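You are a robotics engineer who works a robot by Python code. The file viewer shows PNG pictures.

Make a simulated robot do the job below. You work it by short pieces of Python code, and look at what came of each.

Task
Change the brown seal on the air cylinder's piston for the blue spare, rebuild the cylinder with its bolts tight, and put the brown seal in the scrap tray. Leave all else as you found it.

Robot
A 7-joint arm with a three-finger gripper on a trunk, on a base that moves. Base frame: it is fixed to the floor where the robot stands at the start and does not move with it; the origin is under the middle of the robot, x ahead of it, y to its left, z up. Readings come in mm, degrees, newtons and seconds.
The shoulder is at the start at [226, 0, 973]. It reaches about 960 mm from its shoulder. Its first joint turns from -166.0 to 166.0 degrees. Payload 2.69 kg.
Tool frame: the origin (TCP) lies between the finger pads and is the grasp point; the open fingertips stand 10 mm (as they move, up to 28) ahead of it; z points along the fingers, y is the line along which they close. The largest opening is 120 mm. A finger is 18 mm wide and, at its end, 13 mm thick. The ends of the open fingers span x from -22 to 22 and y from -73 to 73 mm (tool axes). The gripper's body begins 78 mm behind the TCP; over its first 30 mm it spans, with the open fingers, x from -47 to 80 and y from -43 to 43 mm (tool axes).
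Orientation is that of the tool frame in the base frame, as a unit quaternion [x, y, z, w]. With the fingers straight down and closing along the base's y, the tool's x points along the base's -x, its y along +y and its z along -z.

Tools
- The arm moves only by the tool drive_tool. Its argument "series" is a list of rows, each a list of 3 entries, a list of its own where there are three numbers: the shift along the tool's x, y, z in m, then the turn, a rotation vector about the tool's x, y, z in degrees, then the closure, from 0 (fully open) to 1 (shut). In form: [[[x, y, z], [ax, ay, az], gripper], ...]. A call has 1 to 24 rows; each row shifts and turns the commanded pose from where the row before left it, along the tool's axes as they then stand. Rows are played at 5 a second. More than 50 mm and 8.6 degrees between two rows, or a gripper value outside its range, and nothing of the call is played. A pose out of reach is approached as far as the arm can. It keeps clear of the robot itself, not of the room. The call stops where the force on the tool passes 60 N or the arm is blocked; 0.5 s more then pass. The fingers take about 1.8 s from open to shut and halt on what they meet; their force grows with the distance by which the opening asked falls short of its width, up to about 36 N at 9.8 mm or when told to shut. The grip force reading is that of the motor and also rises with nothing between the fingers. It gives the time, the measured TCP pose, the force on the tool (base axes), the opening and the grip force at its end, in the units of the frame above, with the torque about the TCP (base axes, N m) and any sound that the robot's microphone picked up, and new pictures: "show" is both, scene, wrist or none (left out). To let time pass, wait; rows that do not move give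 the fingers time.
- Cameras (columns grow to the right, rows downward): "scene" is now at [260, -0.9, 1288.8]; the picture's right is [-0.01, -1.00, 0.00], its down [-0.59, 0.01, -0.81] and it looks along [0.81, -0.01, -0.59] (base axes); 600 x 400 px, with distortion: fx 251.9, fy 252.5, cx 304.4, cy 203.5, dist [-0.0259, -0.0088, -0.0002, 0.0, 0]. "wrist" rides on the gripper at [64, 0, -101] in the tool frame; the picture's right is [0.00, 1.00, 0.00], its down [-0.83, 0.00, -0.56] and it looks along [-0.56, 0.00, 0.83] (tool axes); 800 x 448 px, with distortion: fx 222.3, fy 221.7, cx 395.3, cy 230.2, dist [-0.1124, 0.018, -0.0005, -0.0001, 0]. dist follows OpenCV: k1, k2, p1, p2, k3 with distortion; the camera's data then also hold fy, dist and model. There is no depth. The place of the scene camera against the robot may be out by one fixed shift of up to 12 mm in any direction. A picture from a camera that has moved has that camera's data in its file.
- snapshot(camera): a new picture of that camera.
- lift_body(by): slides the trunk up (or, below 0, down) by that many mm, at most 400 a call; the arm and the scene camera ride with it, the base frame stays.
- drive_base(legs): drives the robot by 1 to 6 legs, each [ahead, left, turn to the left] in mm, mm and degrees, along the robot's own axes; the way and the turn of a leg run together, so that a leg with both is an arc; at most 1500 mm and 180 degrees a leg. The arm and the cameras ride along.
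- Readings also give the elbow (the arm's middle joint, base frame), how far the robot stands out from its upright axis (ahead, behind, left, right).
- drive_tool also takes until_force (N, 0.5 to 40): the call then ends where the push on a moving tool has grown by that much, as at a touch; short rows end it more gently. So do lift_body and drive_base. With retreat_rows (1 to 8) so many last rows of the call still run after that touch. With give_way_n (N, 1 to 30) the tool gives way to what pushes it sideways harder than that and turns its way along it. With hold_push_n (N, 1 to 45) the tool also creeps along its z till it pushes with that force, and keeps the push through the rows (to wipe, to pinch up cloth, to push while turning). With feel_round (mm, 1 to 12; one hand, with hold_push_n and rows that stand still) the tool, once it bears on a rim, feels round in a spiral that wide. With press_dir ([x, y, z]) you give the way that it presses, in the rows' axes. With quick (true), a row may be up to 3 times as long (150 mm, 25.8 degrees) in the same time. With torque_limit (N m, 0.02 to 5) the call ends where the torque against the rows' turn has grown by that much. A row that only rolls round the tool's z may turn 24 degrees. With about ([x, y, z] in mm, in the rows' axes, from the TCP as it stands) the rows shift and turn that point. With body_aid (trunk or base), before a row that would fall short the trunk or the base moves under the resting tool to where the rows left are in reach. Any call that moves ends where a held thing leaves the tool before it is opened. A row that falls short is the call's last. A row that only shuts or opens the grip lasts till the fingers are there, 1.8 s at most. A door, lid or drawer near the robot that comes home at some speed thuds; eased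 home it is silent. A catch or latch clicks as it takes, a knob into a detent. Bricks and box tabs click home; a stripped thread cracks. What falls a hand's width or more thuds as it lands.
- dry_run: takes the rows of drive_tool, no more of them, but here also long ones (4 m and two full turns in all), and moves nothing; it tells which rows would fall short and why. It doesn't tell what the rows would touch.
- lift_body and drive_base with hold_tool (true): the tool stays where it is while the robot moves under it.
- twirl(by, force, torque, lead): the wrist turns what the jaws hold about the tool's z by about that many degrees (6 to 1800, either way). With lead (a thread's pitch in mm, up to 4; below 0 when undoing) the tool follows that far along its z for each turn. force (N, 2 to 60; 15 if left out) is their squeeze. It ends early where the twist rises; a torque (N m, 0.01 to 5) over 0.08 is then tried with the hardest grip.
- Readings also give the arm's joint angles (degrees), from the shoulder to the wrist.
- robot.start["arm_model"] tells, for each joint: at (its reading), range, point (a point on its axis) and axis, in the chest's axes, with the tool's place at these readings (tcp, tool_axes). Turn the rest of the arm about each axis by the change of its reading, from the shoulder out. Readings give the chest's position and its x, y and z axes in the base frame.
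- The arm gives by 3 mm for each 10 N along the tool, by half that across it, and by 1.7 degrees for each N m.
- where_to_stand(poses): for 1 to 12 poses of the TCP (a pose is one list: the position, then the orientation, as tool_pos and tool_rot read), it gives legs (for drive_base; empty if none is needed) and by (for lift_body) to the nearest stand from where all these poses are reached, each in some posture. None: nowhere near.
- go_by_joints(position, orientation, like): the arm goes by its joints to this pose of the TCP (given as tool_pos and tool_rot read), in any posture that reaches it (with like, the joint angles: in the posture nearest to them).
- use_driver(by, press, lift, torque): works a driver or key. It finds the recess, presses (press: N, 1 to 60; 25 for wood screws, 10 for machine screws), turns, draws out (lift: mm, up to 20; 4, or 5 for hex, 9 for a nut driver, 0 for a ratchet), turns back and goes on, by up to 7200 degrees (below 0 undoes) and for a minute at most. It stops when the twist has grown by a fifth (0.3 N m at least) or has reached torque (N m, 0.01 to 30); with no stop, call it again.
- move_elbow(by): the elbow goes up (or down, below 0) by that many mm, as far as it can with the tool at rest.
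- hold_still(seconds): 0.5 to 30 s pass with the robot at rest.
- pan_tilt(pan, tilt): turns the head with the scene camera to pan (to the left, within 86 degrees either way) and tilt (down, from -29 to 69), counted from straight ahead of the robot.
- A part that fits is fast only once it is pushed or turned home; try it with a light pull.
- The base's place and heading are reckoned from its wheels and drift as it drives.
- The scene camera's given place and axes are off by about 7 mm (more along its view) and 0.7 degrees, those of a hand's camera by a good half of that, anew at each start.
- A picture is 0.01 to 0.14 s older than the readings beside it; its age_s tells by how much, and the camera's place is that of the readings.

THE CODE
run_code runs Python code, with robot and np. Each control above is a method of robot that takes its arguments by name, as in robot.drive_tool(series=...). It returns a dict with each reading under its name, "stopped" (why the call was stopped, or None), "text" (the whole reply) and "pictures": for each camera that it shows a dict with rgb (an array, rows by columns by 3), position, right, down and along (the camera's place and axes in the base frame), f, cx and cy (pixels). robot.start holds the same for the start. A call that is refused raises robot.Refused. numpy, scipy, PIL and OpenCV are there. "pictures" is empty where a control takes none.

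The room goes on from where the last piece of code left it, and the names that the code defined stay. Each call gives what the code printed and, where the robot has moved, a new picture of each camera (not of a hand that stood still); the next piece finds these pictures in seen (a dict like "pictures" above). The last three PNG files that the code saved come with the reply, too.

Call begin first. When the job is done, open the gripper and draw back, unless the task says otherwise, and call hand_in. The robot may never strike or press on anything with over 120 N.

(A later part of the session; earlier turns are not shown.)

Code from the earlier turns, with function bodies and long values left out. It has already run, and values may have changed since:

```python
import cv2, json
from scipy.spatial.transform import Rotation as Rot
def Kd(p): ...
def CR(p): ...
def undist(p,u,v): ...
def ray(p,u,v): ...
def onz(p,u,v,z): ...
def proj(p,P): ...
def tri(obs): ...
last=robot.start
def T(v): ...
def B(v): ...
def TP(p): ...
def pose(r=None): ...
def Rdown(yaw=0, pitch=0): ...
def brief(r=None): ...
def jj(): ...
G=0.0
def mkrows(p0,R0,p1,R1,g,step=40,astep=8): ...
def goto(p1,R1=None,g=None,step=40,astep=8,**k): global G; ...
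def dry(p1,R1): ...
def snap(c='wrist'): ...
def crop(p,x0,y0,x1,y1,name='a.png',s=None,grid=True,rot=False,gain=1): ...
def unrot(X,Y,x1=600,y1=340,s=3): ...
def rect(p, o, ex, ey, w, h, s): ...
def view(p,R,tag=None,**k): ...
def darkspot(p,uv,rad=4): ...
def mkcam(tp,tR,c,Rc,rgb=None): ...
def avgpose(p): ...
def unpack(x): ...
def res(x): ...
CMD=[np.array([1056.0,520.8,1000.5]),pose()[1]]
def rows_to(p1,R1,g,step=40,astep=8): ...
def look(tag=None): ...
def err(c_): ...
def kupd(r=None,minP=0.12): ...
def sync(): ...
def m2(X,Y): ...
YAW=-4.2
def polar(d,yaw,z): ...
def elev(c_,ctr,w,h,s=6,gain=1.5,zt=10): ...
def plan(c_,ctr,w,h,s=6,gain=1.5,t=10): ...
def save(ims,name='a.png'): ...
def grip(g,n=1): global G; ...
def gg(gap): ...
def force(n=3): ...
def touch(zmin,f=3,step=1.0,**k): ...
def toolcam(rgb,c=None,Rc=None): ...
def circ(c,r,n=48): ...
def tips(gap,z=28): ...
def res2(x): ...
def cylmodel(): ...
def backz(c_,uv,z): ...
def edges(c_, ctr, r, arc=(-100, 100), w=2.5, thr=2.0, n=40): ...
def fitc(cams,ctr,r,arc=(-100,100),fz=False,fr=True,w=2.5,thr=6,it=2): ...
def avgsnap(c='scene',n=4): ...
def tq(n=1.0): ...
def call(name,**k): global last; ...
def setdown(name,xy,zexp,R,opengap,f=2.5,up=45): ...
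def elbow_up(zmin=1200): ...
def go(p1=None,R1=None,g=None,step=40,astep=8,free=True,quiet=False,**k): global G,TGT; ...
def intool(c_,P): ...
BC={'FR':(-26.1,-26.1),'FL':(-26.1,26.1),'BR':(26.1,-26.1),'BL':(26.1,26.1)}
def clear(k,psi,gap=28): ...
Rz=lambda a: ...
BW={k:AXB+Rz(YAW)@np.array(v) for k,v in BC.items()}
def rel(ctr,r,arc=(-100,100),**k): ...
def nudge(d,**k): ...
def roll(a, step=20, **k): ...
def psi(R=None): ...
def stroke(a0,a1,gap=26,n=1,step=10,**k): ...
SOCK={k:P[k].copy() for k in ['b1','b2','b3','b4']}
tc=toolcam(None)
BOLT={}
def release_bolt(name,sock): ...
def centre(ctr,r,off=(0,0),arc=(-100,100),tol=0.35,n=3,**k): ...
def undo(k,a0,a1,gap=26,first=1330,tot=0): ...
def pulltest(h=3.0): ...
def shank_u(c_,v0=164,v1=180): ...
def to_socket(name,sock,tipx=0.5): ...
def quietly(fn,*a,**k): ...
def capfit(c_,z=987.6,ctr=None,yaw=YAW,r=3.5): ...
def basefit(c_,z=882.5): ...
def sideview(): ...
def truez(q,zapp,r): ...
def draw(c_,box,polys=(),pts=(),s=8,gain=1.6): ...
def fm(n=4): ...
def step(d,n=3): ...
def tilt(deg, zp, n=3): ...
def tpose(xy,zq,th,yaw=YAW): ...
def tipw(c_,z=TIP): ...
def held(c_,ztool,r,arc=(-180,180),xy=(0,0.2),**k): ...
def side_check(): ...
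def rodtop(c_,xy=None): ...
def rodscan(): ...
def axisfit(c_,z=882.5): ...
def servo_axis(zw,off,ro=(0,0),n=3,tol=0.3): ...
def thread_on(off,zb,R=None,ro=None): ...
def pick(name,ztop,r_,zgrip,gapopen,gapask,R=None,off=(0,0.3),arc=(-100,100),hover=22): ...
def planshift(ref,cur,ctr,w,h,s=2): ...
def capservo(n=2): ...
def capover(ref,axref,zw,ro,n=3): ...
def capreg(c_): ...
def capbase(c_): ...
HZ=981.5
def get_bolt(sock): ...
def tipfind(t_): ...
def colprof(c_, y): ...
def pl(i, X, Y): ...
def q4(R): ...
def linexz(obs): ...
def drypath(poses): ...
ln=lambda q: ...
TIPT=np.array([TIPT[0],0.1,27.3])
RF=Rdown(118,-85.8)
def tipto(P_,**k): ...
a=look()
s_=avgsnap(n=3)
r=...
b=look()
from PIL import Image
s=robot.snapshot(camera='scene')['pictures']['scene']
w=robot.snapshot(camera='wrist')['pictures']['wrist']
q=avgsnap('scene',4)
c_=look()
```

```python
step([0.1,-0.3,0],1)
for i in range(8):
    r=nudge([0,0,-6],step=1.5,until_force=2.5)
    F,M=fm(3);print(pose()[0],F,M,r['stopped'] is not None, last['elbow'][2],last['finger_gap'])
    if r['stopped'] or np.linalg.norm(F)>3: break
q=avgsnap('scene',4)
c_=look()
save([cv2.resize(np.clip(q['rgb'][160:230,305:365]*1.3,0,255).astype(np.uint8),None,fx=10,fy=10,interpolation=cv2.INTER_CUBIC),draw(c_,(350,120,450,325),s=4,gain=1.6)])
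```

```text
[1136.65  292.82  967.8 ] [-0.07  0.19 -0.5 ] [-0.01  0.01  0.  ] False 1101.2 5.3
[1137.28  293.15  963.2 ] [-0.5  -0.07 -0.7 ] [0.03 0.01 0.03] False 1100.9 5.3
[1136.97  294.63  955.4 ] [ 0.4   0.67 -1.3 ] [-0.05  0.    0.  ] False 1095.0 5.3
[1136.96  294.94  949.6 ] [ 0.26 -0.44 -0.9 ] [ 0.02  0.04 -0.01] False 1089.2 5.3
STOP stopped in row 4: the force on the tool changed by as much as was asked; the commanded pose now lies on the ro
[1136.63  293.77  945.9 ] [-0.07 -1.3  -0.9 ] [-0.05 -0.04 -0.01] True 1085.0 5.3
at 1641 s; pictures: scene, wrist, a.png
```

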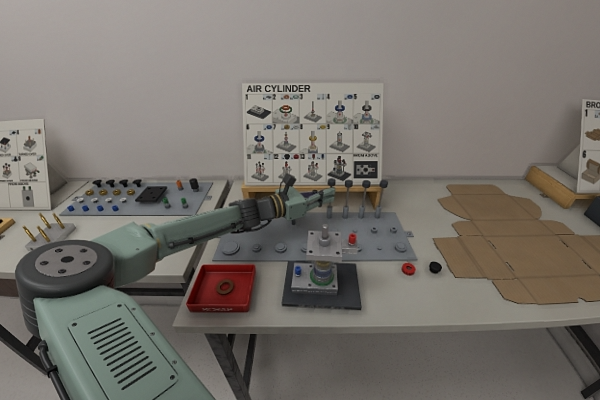

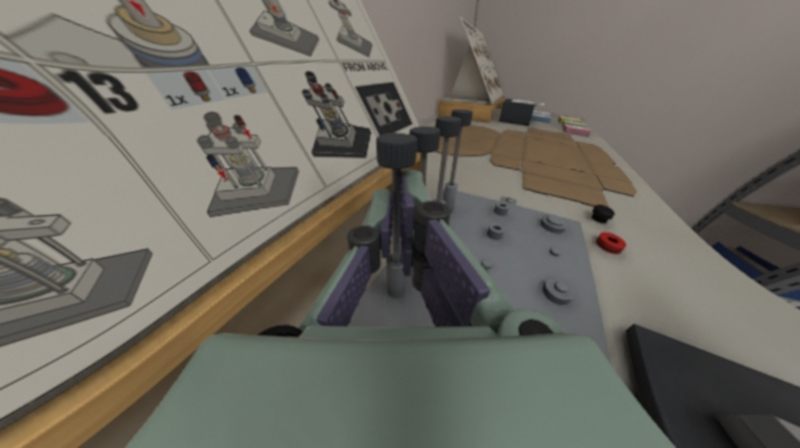

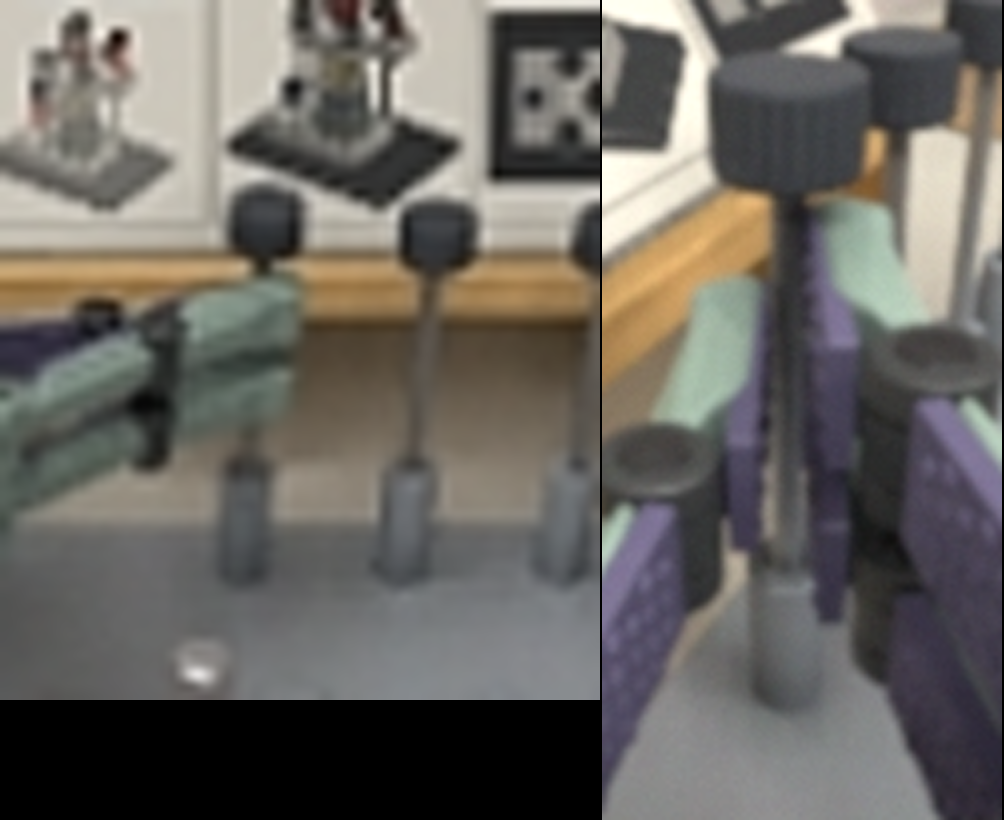

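```python
step([0,-0.3,0],1)
for i in range(9):
    F,M,p=step([0,0,-1.0]);print(F,M,p)
    if F[2]>1.5 or np.linalg.norm(F)>3.5: break
jj()
q=avgsnap('scene',4)
c_=look()
save([cv2.resize(np.clip(q['rgb'][160:230,305:365]*1.3,0,255).astype(np.uint8),None,fx=10,fy=10,interpolation=cv2.INTER_CUBIC),draw(c_,(350,120,450,325),s=4,gain=1.6)])
```

```text
[-0.19  0.25 -0.4 ] [-0.03  0.01 -0.02] [1136.5   292.34  945.3 ]
[-0.43 -0.58 -1.3 ] [0.01 0.   0.02] [1136.39  293.26  944.6 ]
[ 0.35 -0.09 -0.2 ] [-0.02 -0.01 -0.01] [1136.39  293.26  944.6 ]
[1.41 0.5  0.  ] [0.02 0.04 0.01] [1136.35  293.98  942.8 ]
[ 0.57 -0.12 -0.3 ] [-0.02  0.02  0.02] [1136.36  293.35  941.1 ]
[ 0.09  0.03 -1.5 ] [ 0.04 -0.04  0.  ] [1136.8  293.3  941.1]
[ 0.4  -1.13  1.5 ] [-0.03 -0.02  0.  ] [1136.64  293.45  940.9 ]
[0.24 0.83 3.6 ] [-0.08 -0.05 -0.04] [1136.42  293.48  940.8 ]
   j [-59.2, 99.0, 110.4, 94.1, -33.5, 33.8, 122.3] elbow [ 719.77  647.72 1079.1 ] trunk [-613.0, 0.0]
at 1649 s; pictures: scene, wrist, a.png
```

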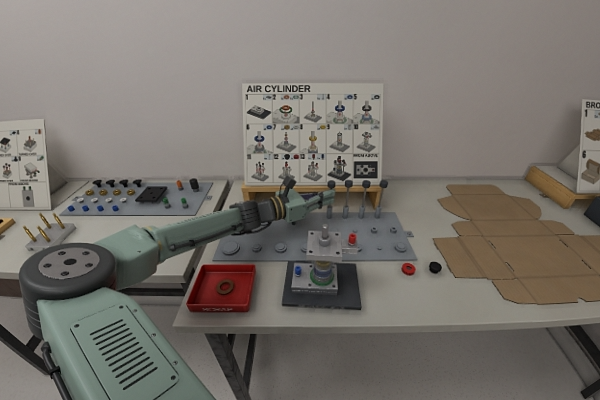

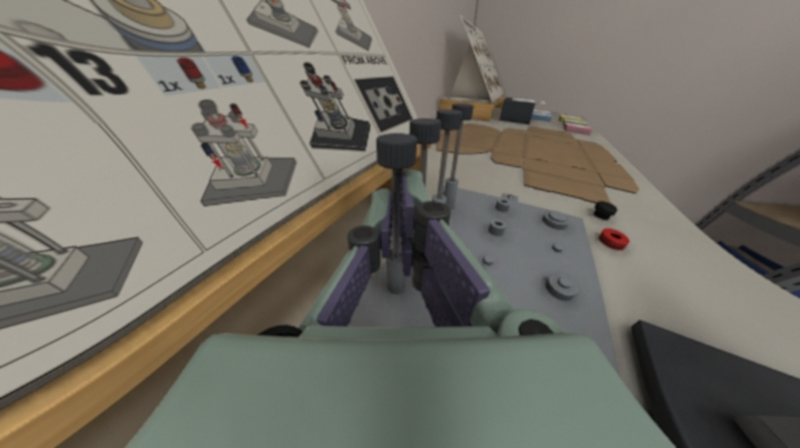

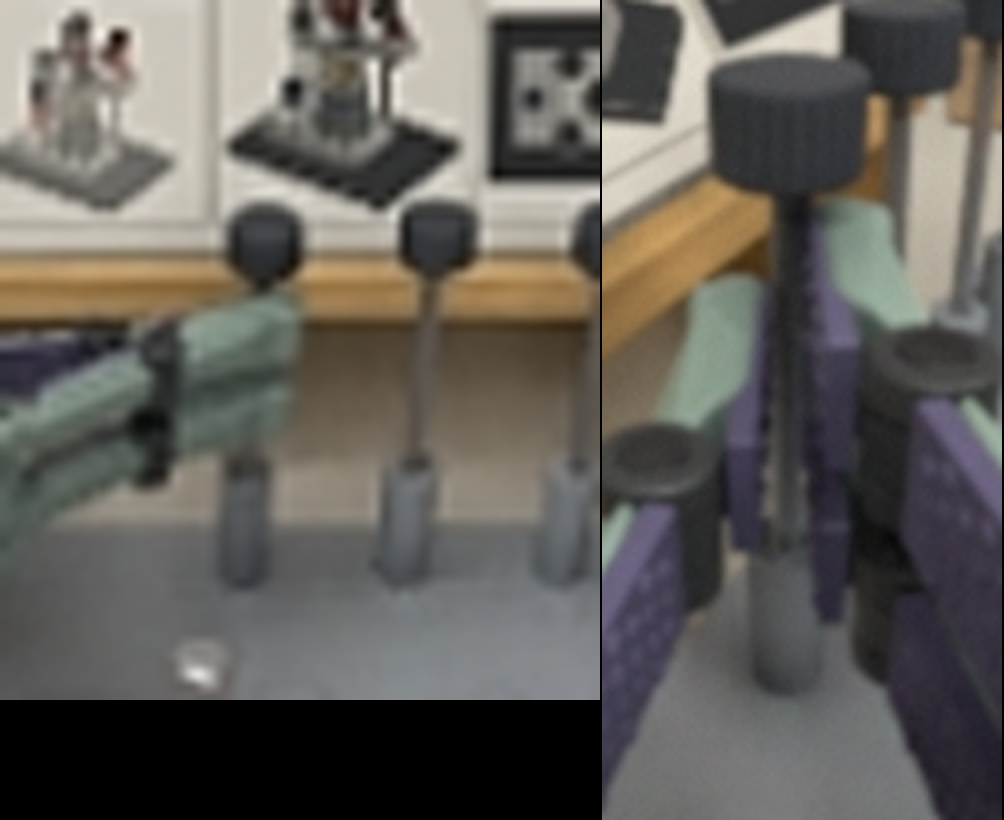

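```python
step([0,0,0.7],1)
grip(gg(12));grip(gg(20),2);print(fm(2),last['finger_gap'])
r=nudge(-CMD[1][:,2]*20,step=4,until_force=2.5);brief()
if not r['stopped']:
    r=nudge(-CMD[1][:,2]*30+np.array([0,0,5]),step=8,until_force=3);brief();jj()
c_=look();q=avgsnap('scene',4)
save([cv2.resize(np.clip(q['rgb'][160:230,305:365]*1.3,0,255).astype(np.uint8),None,fx=10,fy=10,interpolation=cv2.INTER_CUBIC),draw(c_,(350,90,450,295),s=4,gain=1.6)])
```

```text
(array([0.28, 0.42, 0.  ]), array([-0.04,  0.04,  0.02])) 19.8
t 1653.7 pos [1128.5   311.36  941.  ] z [0.469, -0.88, -0.075] yaw 118.0 F [0.  0.  0.2] T [ 0.04 -0.03  0.01] gap 19.8 gf 0.0 stop None
t 1655.3 pos [1114.02  339.65  947.9 ] z [0.47, -0.88, -0.074] yaw 118.1 F [ 0.54 -0.34  0.6 ] T [-0.02  0.02  0.05] gap 19.8 gf 0.1 stop None
   j [-65.2, 101.2, 111.2, 96.3, -32.4, 38.1, 121.2] elbow [ 688.92  668.94 1095.4 ] trunk [-613.0, 0.0]
at 1656 s; pictures: scene, wrist, a.png
```

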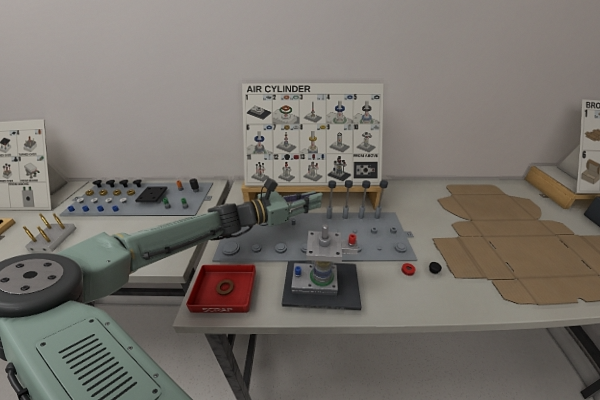

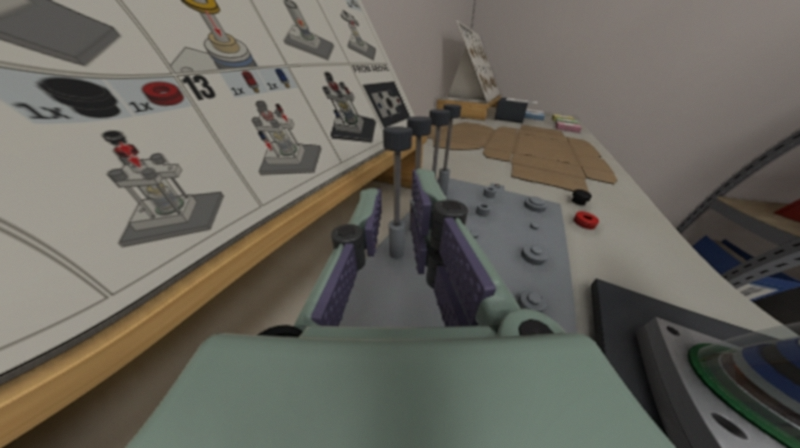

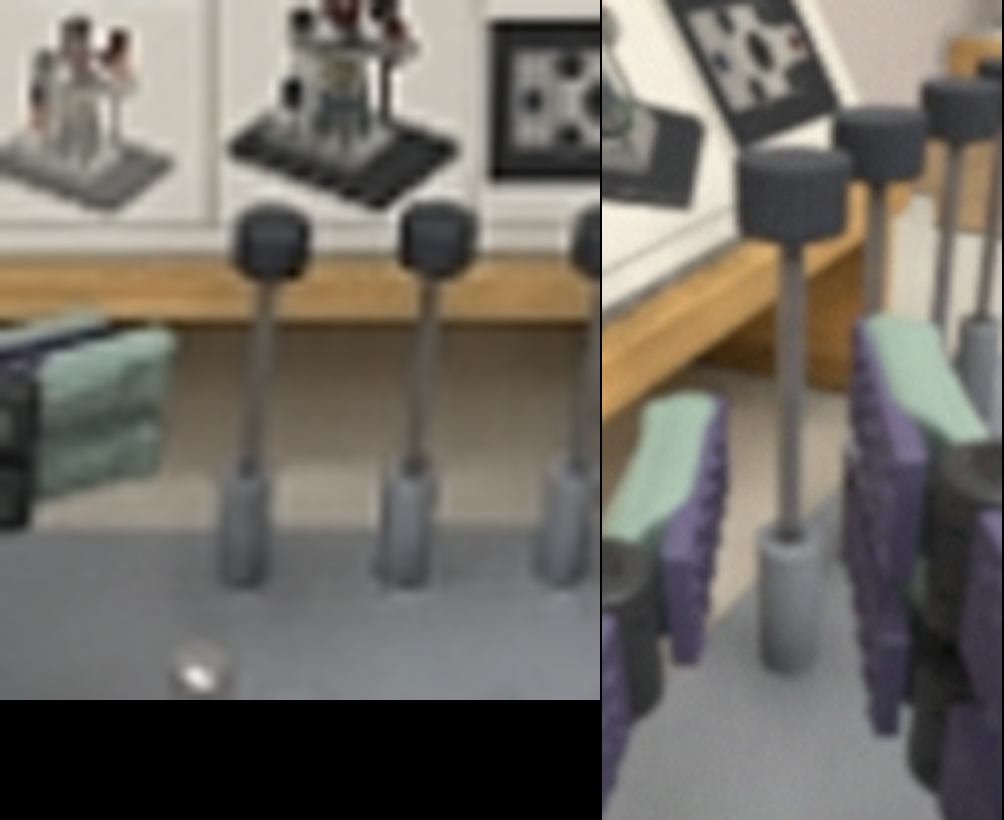

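```python
go([1105,350,1000],RF,step=20,until_force=5);go([1090,350,1060],RF,step=25);brief();jj()
drypath([([1060,390,1090],Rdown(118,-45)),([1030,450,1080],Rdown(118)),([1030,450,1080],Rdown(60)),([1030,420,1080],Rdown(0))])
```

```text
t 1659.5 pos [1089.52  347.42 1061.6 ] z [0.467, -0.881, -0.075] yaw 117.9 F [-0.59 -0.74  0.2 ] T [0.01 0.   0.01] gap 19.8 gf 0.0 stop None
   j [-72.0, 111.3, 101.8, 101.1, -31.4, 38.5, 108.8] elbow [ 646.96  670.31 1157.9 ] trunk [-613.0, 0.0]
[1, 2, 3, 4] every row is in reach
at 1659 s; pictures: scene, wrist
```

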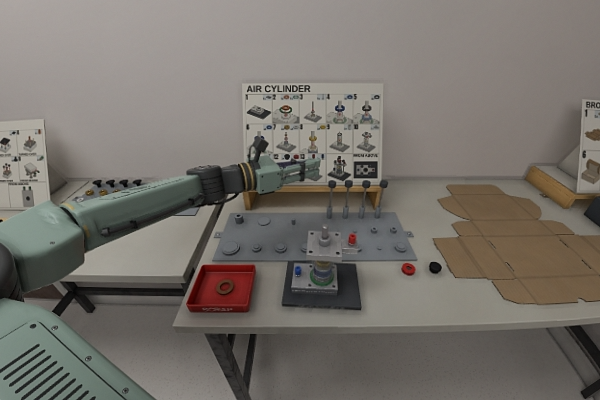

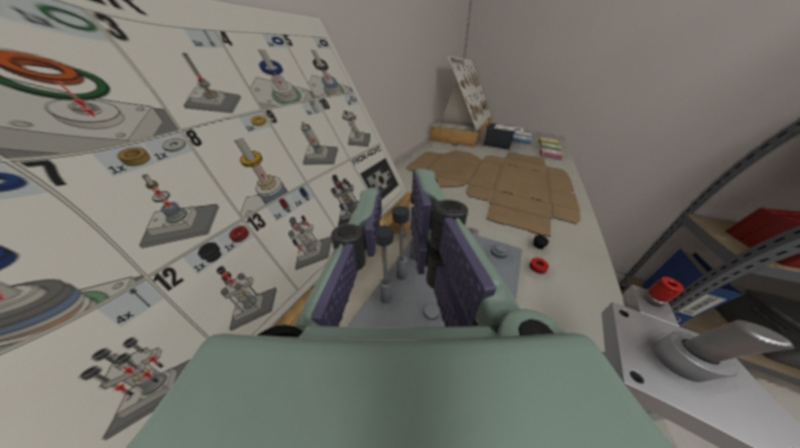

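```python
go([1060,390,1090],Rdown(118,-45),astep=6);brief();jj()
go([1030,450,1080],Rdown(118),astep=6);brief();jj()
elbow_up(1180)
go([1030,450,1080],Rdown(60));go([1030,420,1080],Rdown(0));brief();jj()
```

```text
t 1662.8 pos [1059.35  389.78 1089.5 ] z [0.33, -0.623, -0.709] yaw 118.1 F [-0.34 -0.23  0.4 ] T [ 0.01 -0.01 -0.01] gap 19.8 gf 0.0 stop None
   j [-68.5, 105.3, 70.8, 91.4, 48.7, 70.3, 34.0] elbow [ 666.46  667.35 1134.5 ] trunk [-613.0, 0.0]
t 1665.0 pos [1029.55  449.98 1079.9 ] z [0.001, -0.003, -1.0] yaw 118.3 F [-0.16  0.16  0.2 ] T [ 0.03 -0.03 -0.02] gap 19.8 gf 0.2 stop None
   j [-55.3, 117.2, 78.1, 79.8, 64.2, 105.1, 30.9] elbow [ 717.89  600.9  1207.  ] trunk [-613.0, 0.0]
t 1669.0 pos [1029.67  419.37 1079.6 ] z [0.0, 0.0, -1.0] yaw -0.2 F [ 0.22  0.29 -0.8 ] T [-0.01  0.03 -0.01] gap 19.8 gf 0.0 stop None
   j [-50.3, 109.8, 69.5, 81.0, 72.2, 112.3, 142.4] elbow [ 747.8   594.94 1167.  ] trunk [-613.0, 0.0]
at 1669 s; pictures: scene, wrist
```

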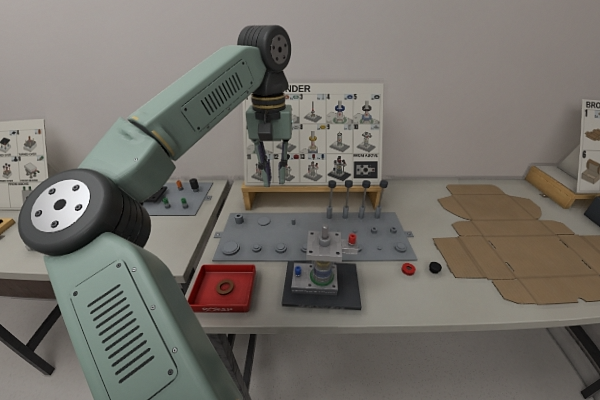

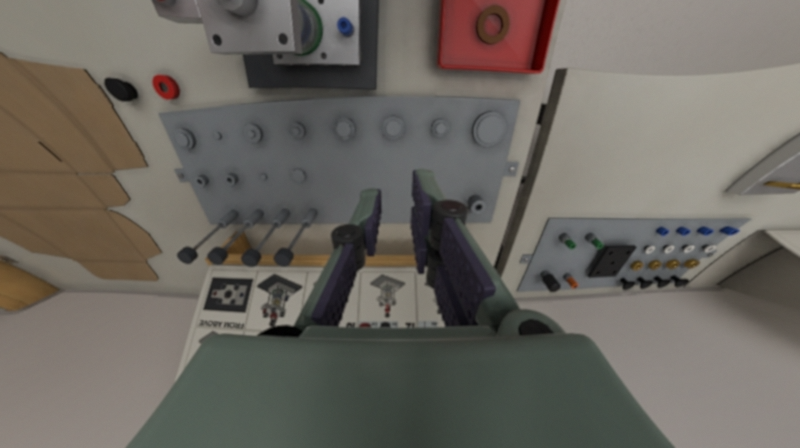

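```python
for s in ['b4','b3','b2','b1']:
    S_=SOCK[s]
    print(s)
    drypath([([1060,S_[1],1060],Rdown(0)),([S_[0],S_[1],1000],Rdown(0))]+[([S_[0],S_[1],z],Rdown(0)) for z in (1045,1050,1055,1060,1065,1070)])
```

```text
b4
[1, 2, 3, 4, 5, 6, 7, 8] every row is in reach
b3
[1, 2, 3, 4, 5, 6, 7, 8] every row is in reach
b2
[1, 2, 3, 4, 5, 6, 7, 8] every row is in reach
b1
[1, 2, 3, 4, 5, 6, 7, 8] would fall short: row 7, 8 (row 7: the arm is stretched; short by 6.0 mm and 0.0 degrees; no clear posture reaches the last pose from here; it does with the base 100.0 mm ahead and 0.0 to the left; it does with the tool turned by [-10.0, -28.0, 0.0] degrees about the base axes; with body_aid the robot looks for a place from which the rows are in reach)
at 1669 s; pictures: scene, wrist
```

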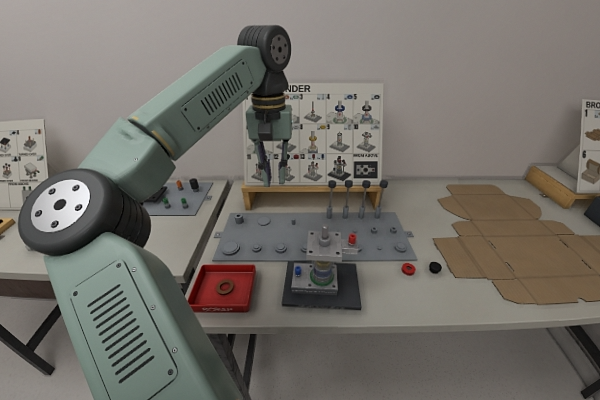

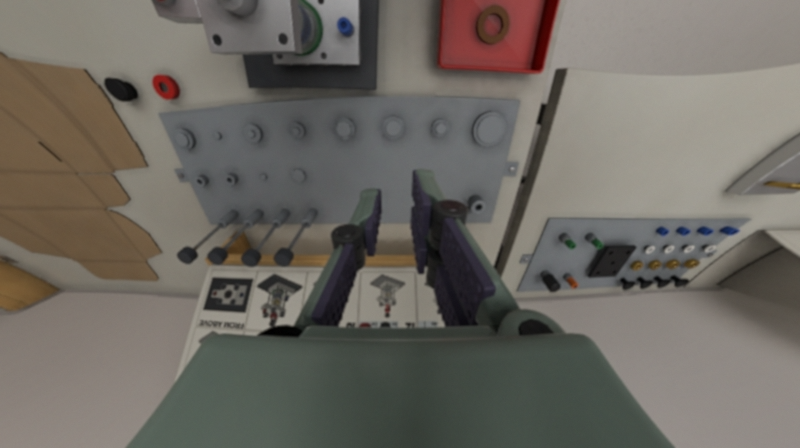

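```python
print({k:v['sock'] for k,v in BOLT.items()})
def grab_bolt(sock,ztop=1060):
    S_=SOCK[sock]
    go([1060,S_[1],1075],Rdown(0),g=gg(32));go([1120,S_[1],1035]);go([S_[0],S_[1],1022]);hs=[]
    c_=look();f=fitc(c_,[*S_[:2],HZ],10.6,arc=(-100,100),w=4.5,it=3,fr=False);hs.append(f[0])
    r=go([*f[0][:2],1014],step=5,until_force=2.5)
    if r['stopped']: return None
    c_=look();f=fitc(c_,f[0],10.6,arc=(-100,100));hs.append(f[0])
    hd=np.mean(hs,0);ax=hd-np.r_[S_[:2],875];ax/=np.linalg.norm(ax);print('head',hs,f[1:],'lean deg',np.degrees(ax[:2]))
    if np.linalg.norm(ax[:2])>0.05: print('too much lean');return None
    R=Rot.from_rotvec(np.cross([0,0,1],ax)).as_matrix()@Rdown(0)
    r=go(hd+ax*17,R,step=4,until_force=2.5)
    if r['stopped']: return None
    c_,f,t=centre(hd,10.6,off=(0,0.3),n=2,arc=(-80,80))
    grip(gg(25));grip(1.0);F,M=fm(3);print('grip',last['finger_gap'],F,M);zg=pose()[0][2]
    if abs(last['finger_gap']-20.8)>1.5: return None
    r=nudge(ax*(ztop-CMD[0][2]),step=3,until_force=5);brief()
    if r['stopped']: return None
    return look(),zg
out=grab_bolt('b4')
if out:
    c_,zg=out;q=avgsnap('scene',4)
    save([cv2.resize(np.clip(q['rgb'][160:230,305:365]*1.3,0,255).astype(np.uint8),None,fx=10,fy=10,interpolation=cv2.INTER_CUBIC),draw(c_,(365,125,430,235),s=6,gain=1.7)])
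```

```text
{'FL': 'b4', 'BL': 'b3', 'FR': 'b2', 'BR': 'b1'}
head [array([1146.61,  274.01,  981.5 ]), array([1146.22,  274.15,  981.5 ])] (10.53, 0.09, 40) lean deg [ 0.37 -0.93]
  centre (array([1145.99,  273.81,  981.5 ]), 10.6, 0.07, 40) tool [-0.11 -1.38 17.2 ]
  centre (array([1146.96,  273.35,  981.5 ]), 10.62, 0.1, 40) tool [-0.32  0.61 17.68]
grip 20.8 [ 0.54 -0.02 -0.5 ] [ 0.03 -0.02  0.  ]
t 1683.4 pos [1146.23  272.66 1061.2 ] z [-0.009, 0.017, -1.0] yaw -0.2 F [-0.5  -0.39 -0.7 ] T [-0.01 -0.01  0.  ] gap 20.8 gf 35.9 stop None
at 1684 s; pictures: scene, wrist, a.png
```

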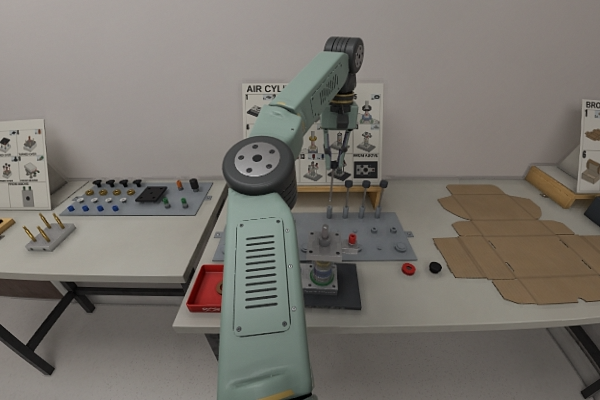

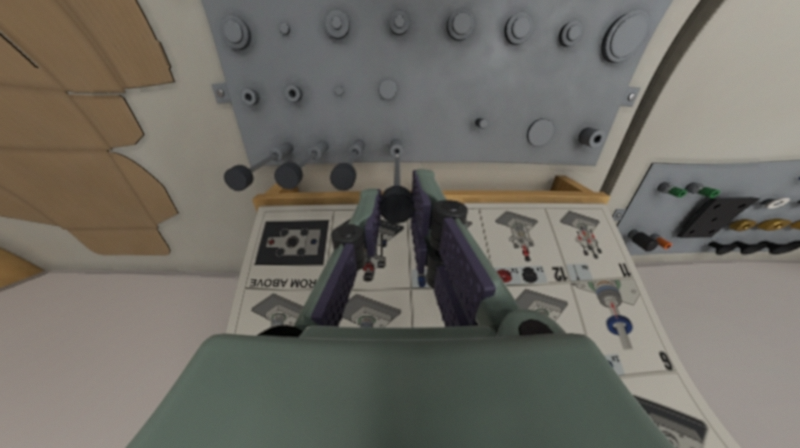

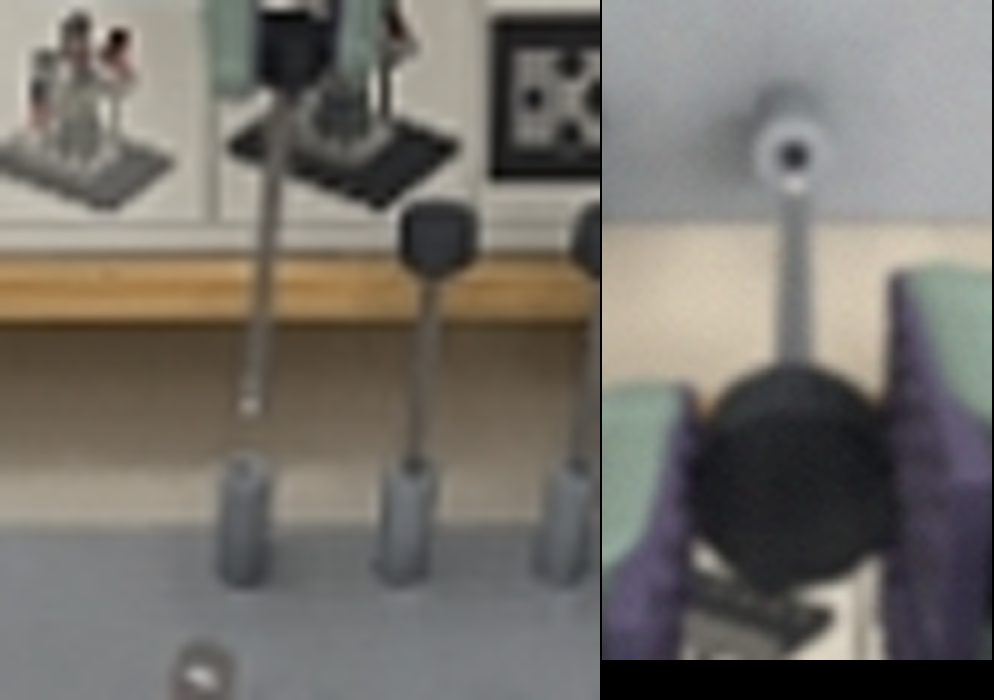

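```python
def view_tip():
    y=CMD[0][1]
    r=nudge([-20,0,2],step=4,until_force=2.5)
    if r['stopped']: return None
    go([1070,y+10,1085],Rdown(0));go([1030,max(y+10,300),1110]);go([1000,430,1120]);go([880,470,1100],Rdown(0));t_=look()
    return t_
t_=view_tip();brief();jj()
print(tipfind(t_));fh=held(t_,17,10.6,arc=(-60,60));print(fh)
save([draw(t_,(370,125,425,235),s=7,gain=1.7),draw(t_,(300,80,500,260),s=4,gain=1.5)])
```

```text
t 1690.2 pos [ 878.35  469.53 1099.7 ] z [-0.004, -0.003, -1.0] yaw -0.2 F [ 0.23 -0.34 -1.6 ] T [-0.03  0.01 -0.02] gap 20.8 gf 35.9 stop None
   j [-75.1, 110.3, 57.6, 106.2, 59.0, 112.9, 136.7] elbow [ 624.71  670.81 1180.1 ] trunk [-613.0, 0.0]
(np.float64(391.5592105263158), np.float64(140.0))
((array([ 879.26,  470.36, 1082.43]), 9.65, 0.09, 40), array([-0.62,  0.06, 17.  ]))
at 1690 s; pictures: scene, wrist, a.png
```

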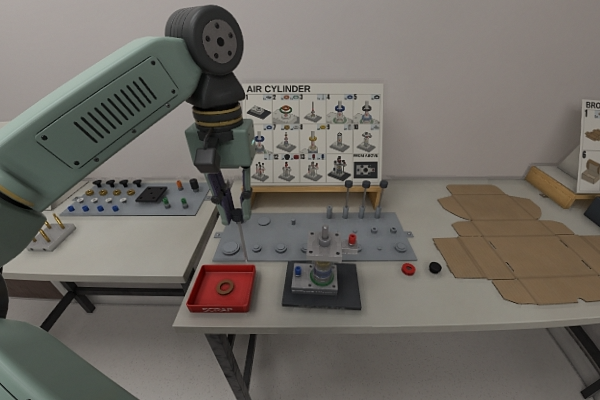

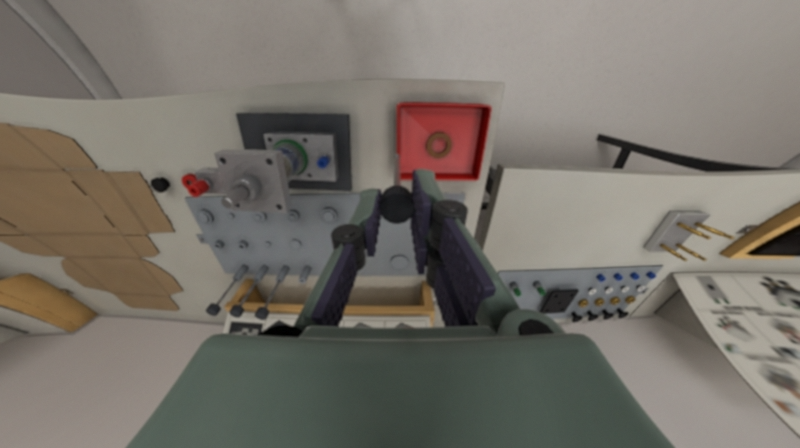

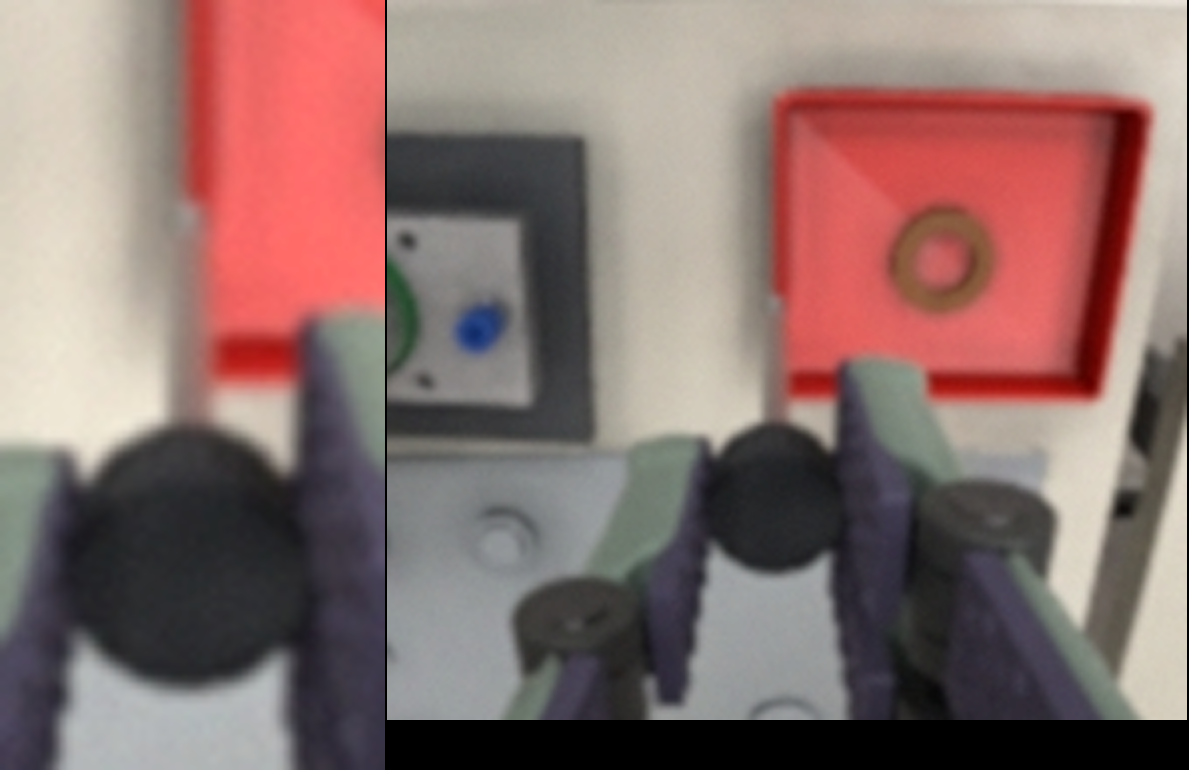

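```python
go([882,494,1100],Rdown(0));t_=look()
u,v=tipfind(t_);print(u,v, onz(tc,u,v,145), onz(tc,396.0,153.2,143), proj(tc,[[0,0,145],[0,0,143],[2.6,0,141],[-2.6,0,141]]))
save([draw(t_,(370,125,425,235),s=7,gain=1.5)])
for k,ps in [('FL',0),('FL',120),('FR',85),('BR',135),('BL',225),('BL',25)]:
    print(k,ps);R=Rdown(YAW+ps)
    drypath([([880,450,1120],Rdown((YAW+ps)/2)),([880,450,1120],R)]+[([*BW[k],z],R) for z in (1135,1140,1145,1150,1155)])
```

```text
396.5774100872526 153.65675675675675 [  1.28   0.57 145.  ] [  2.3   -0.07 143.  ] [[396.07 154.8 ]
 [396.07 155.27]
 [396.06 153.4 ]
 [396.07 158.09]]
FL 0
[1, 2, 3, 4, 5, 6, 7] every row is in reach
FL 120
[1, 2, 3, 4, 5, 6, 7] every row is in reach
FR 85
[1, 2, 3, 4, 5, 6, 7] every row is in reach
BR 135
[1, 2, 3, 4, 5, 6, 7] every row is in reach
BL 225
[2, 4, 5, 6, 7, 8, 9] every row is in reach
BL 25
[1, 2, 3, 4, 5, 6, 7] every row is in reach
at 1691 s; pictures: scene, wrist, a.png
```

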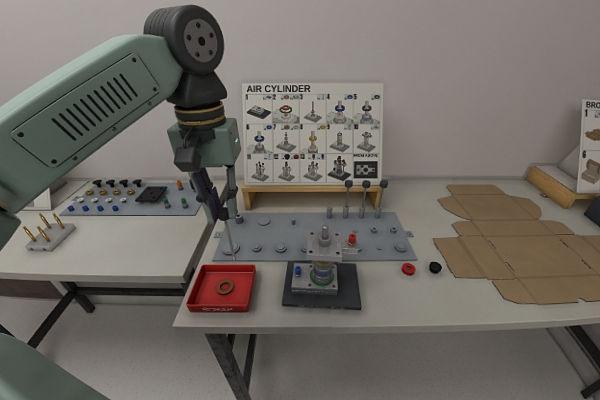

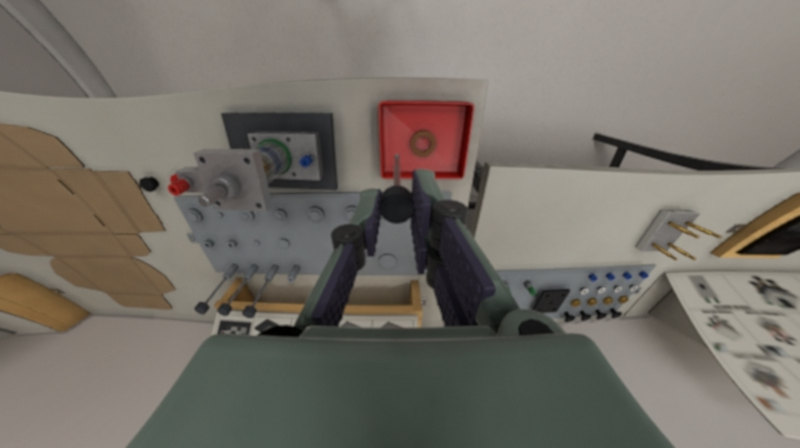

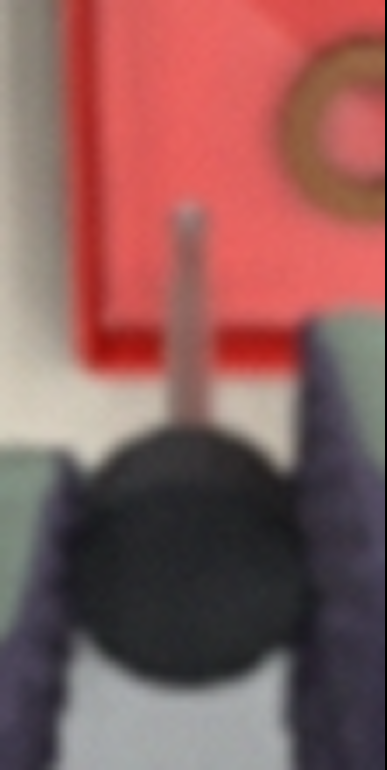

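```python
TIPO=np.array([-0.6,0.55]);CAPZ=986.8
def holeview(k,z,r,arc=(-180,180),w=2.2,thr=8,c_=None,guess=None):
    c_=look() if c_ is None else c_
    g=np.r_[BW[k] if guess is None else guess,z]
    f=fitc(c_,g,r,arc=arc,w=w,thr=thr);t=intool(c_,f[0])
    return c_,f,t
R=Rdown(YAW+0)
go([878,440,1148],R);go([874,380,1148],R);elbow_up(1200);r=go([*BW['FL']+[0.4,0],1148],R,step=10,until_force=2.5);brief();jj()
c_=look();print(capfit(c_,z=CAPZ))
c_,f,t=holeview('FL',CAPZ,3.5,c_=c_);print(f,t)
save([draw(c_,(370,125,425,200),polys=[circ(f[0],f[1])],s=10,gain=1.5),draw(c_,(300,100,460,240),s=5,gain=1.5)])
```

```text
t 1694.9 pos [ 875.05  342.23 1146.9 ] z [0.002, 0.002, -1.0] yaw -4.0 F [-0.79 -0.17 -1.4 ] T [0.02 0.02 0.02] gap 20.8 gf 35.7 stop None
   j [-62.1, 121.6, 57.0, 102.9, 49.4, 109.6, 126.5] elbow [ 672.74  607.09 1241.1 ] trunk [-613.0, 0.0]
{'c': array([898.1 , 312.82]), 'yaw': np.float64(-4.19), 'rel': np.float64(-0.13), 'scale': np.float64(1.002), 'n': 3, 'tool': array([-25.58, -28.03, 160.52])}
(array([873.71, 340.79, 986.8 ]), 3.07, 0.2, 40) [  0.74  -1.86 160.56]
at 1695 s; pictures: scene, wrist, a.png
```

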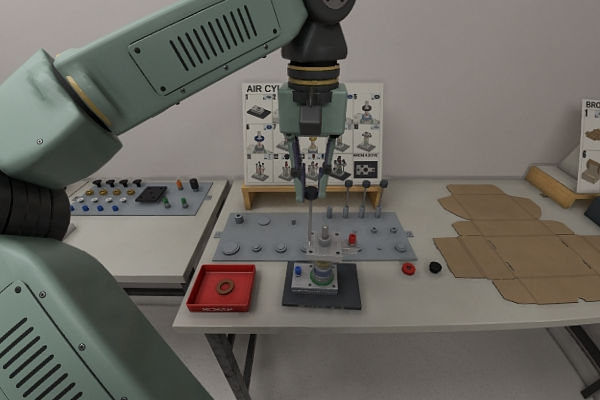

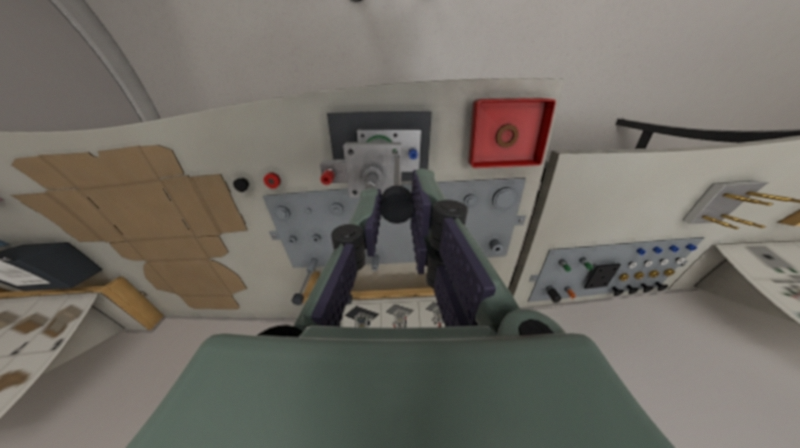

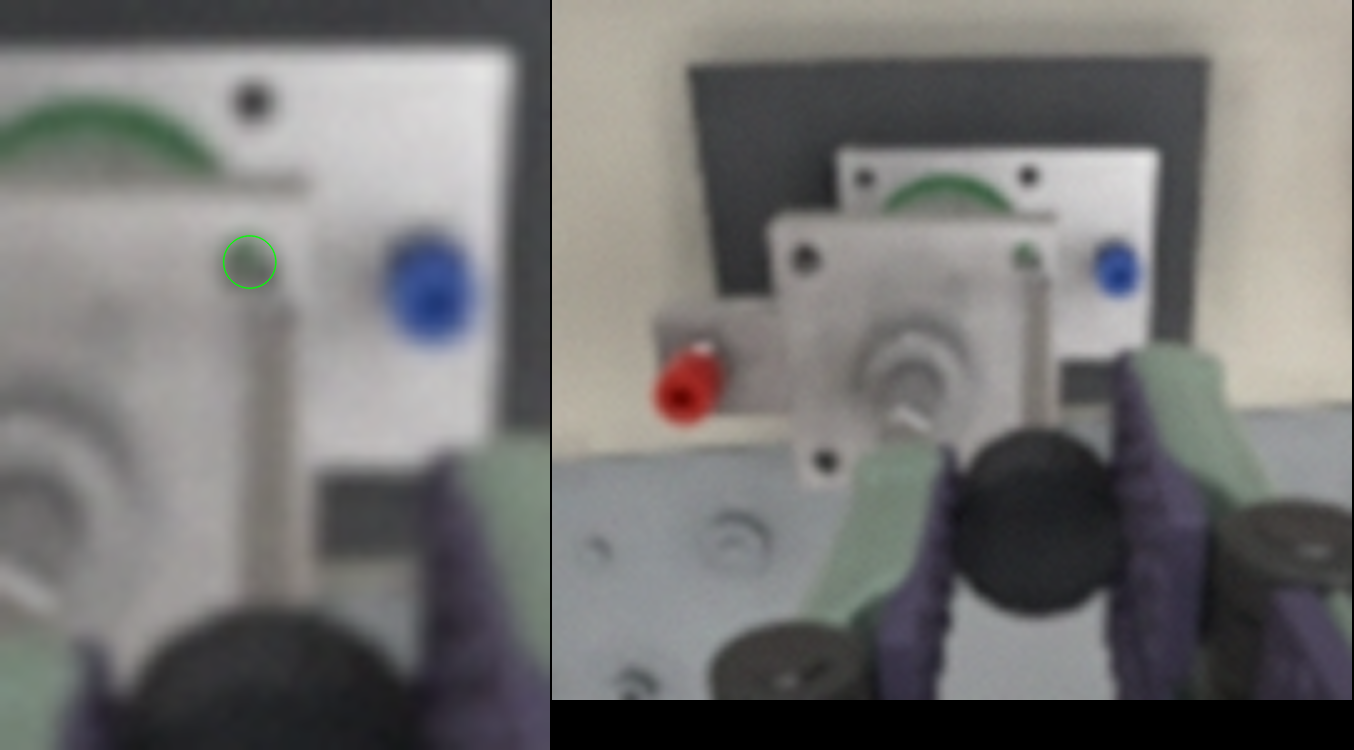

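```python
def holes(k,c_=None,cap=True):
    c_=look() if c_ is None else c_;o={}
    if cap:
        try:
            cf=capfit(c_,z=CAPZ,ctr=np.array([898.1,313.8]));P=np.r_[cf['c']+Rz(-4.3)@np.array(BC[k]),CAPZ];o['capfit']=(intool(c_,P),cf['n'],cf['scale'],cf['rel'])
        except Exception as e: o['capfit']=None
        f=fitc(c_,[*BW[k],CAPZ],3.3,arc=(-180,180),w=2.2,thr=6,it=3);o['cap']=(intool(c_,f[0]),f)
    uv=proj(c_,[*BW[k],882.5])[0];d=darkspot(c_,uv)
    if d is not None: P=onz(c_,d[0],d[1],882.2);o['base']=(intool(c_,P),P)
    return c_,o
c0,o=holes('FL',c_);print(o)
e=np.array([0.6,-1.9])-TIPO;nudge((CMD[1]@np.r_[e,0])[:2])
c_,o=holes('FL');print(o);brief()
save([draw(c_,(370,125,425,200),polys=[circ(o['cap'][1][0],o['cap'][1][1]),circ(o['base'][1],2.9)],s=10,gain=1.5)])
```

```text
{'capfit': (array([  0.4 ,  -1.9 , 160.56]), 3, np.float64(1.003), np.float64(-0.15)), 'cap': (array([  0.72,  -1.89, 160.56]), (array([873.72, 340.76, 986.8 ]), 3.05, 0.18, 40)), 'base': (array([  0.3 ,  -1.87, 265.16]), array([874.28, 341.02, 882.2 ]))}
{'capfit': (array([ -1.73,   0.28, 160.8 ]), 3, np.float64(0.999), np.float64(-0.32)), 'cap': (array([ -1.38,   0.39, 160.8 ]), (array([873.79, 341.08, 986.8 ]), 2.97, 0.34, 39)), 'base': (array([ -1.87,   0.28, 265.4 ]), array([874.37, 341.17, 882.2 ]))}
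t 1696.4 pos [ 871.9   340.05 1147.5 ] z [0.002, 0.002, -1.0] yaw -4.0 F [ 0.59  0.74 -0.8 ] T [-0.01 -0.03  0.  ] gap 20.8 gf 35.7 stop None
at 1696 s; pictures: scene, wrist, a.png
```

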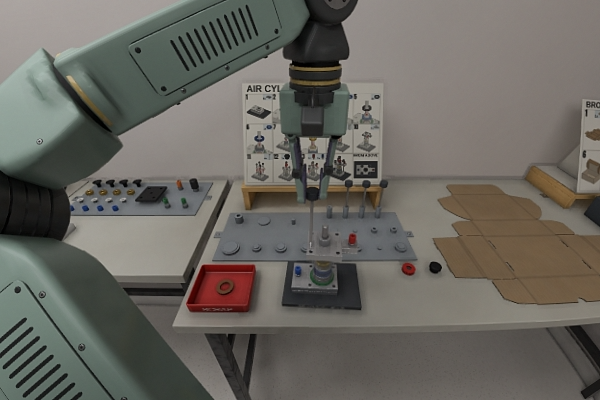

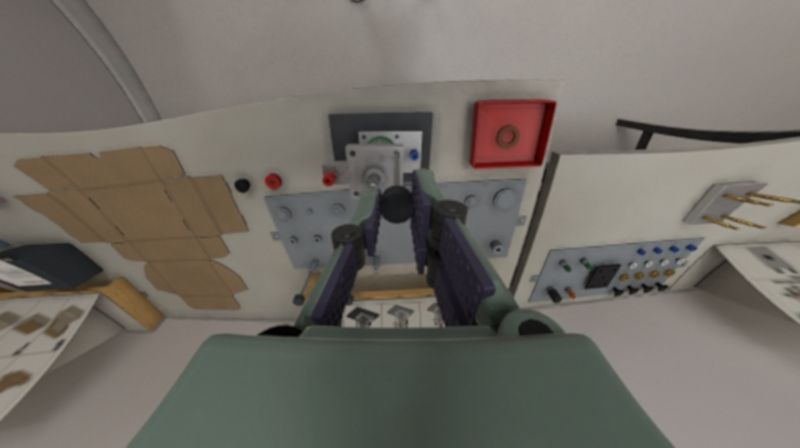

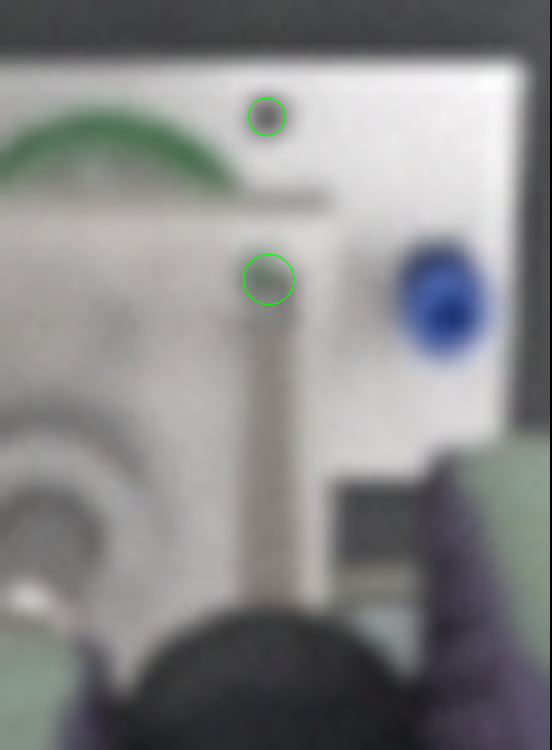

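```python
nudge((CMD[1]@np.r_[-0.9,-0.2,0])[:2])
r=nudge([0,0,-8],step=2,until_force=2);c_,o=holes('FL');print(o['capfit'],o['base'])
e=o['capfit'][0][:2]-TIPO
if 0.45<np.linalg.norm(e)<3: nudge((CMD[1]@np.r_[e,0])[:2])
r=nudge([0,0,-22],step=1.5,until_force=2.2);brief();print(fm(3))
c_,o=holes('FL');print(o['capfit'],o['base'])
save([draw(c_,(370,125,425,200),polys=[circ(o['base'][1],2.9)],s=10,gain=1.5),draw(c_,(300,100,460,240),s=5,gain=1.5)])
```

```text
(array([ -1.  ,   0.35, 152.97]), 3, np.float64(0.994), np.float64(-1.01)) (array([ -0.73,   0.67, 257.57]), array([873.15, 340.69, 882.2 ]))
t 1702.3 pos [ 873.36  339.82 1116.8 ] z [0.001, 0.004, -1.0] yaw -4.0 F [ 0.61 -0.53 -0.8 ] T [-0.03  0.01  0.01] gap 20.8 gf 35.9 stop None
(array([ 0.28,  0.1 , -0.1 ]), array([-0.01,  0.02,  0.01]))
(array([ -0.29,   1.31, 129.76]), 3, np.float64(0.998), np.float64(-0.37)) (array([ -0.83,   1.29, 234.37]), array([874.54, 341.73, 882.2 ]))
at 1704 s; pictures: scene, wrist, a.png
```

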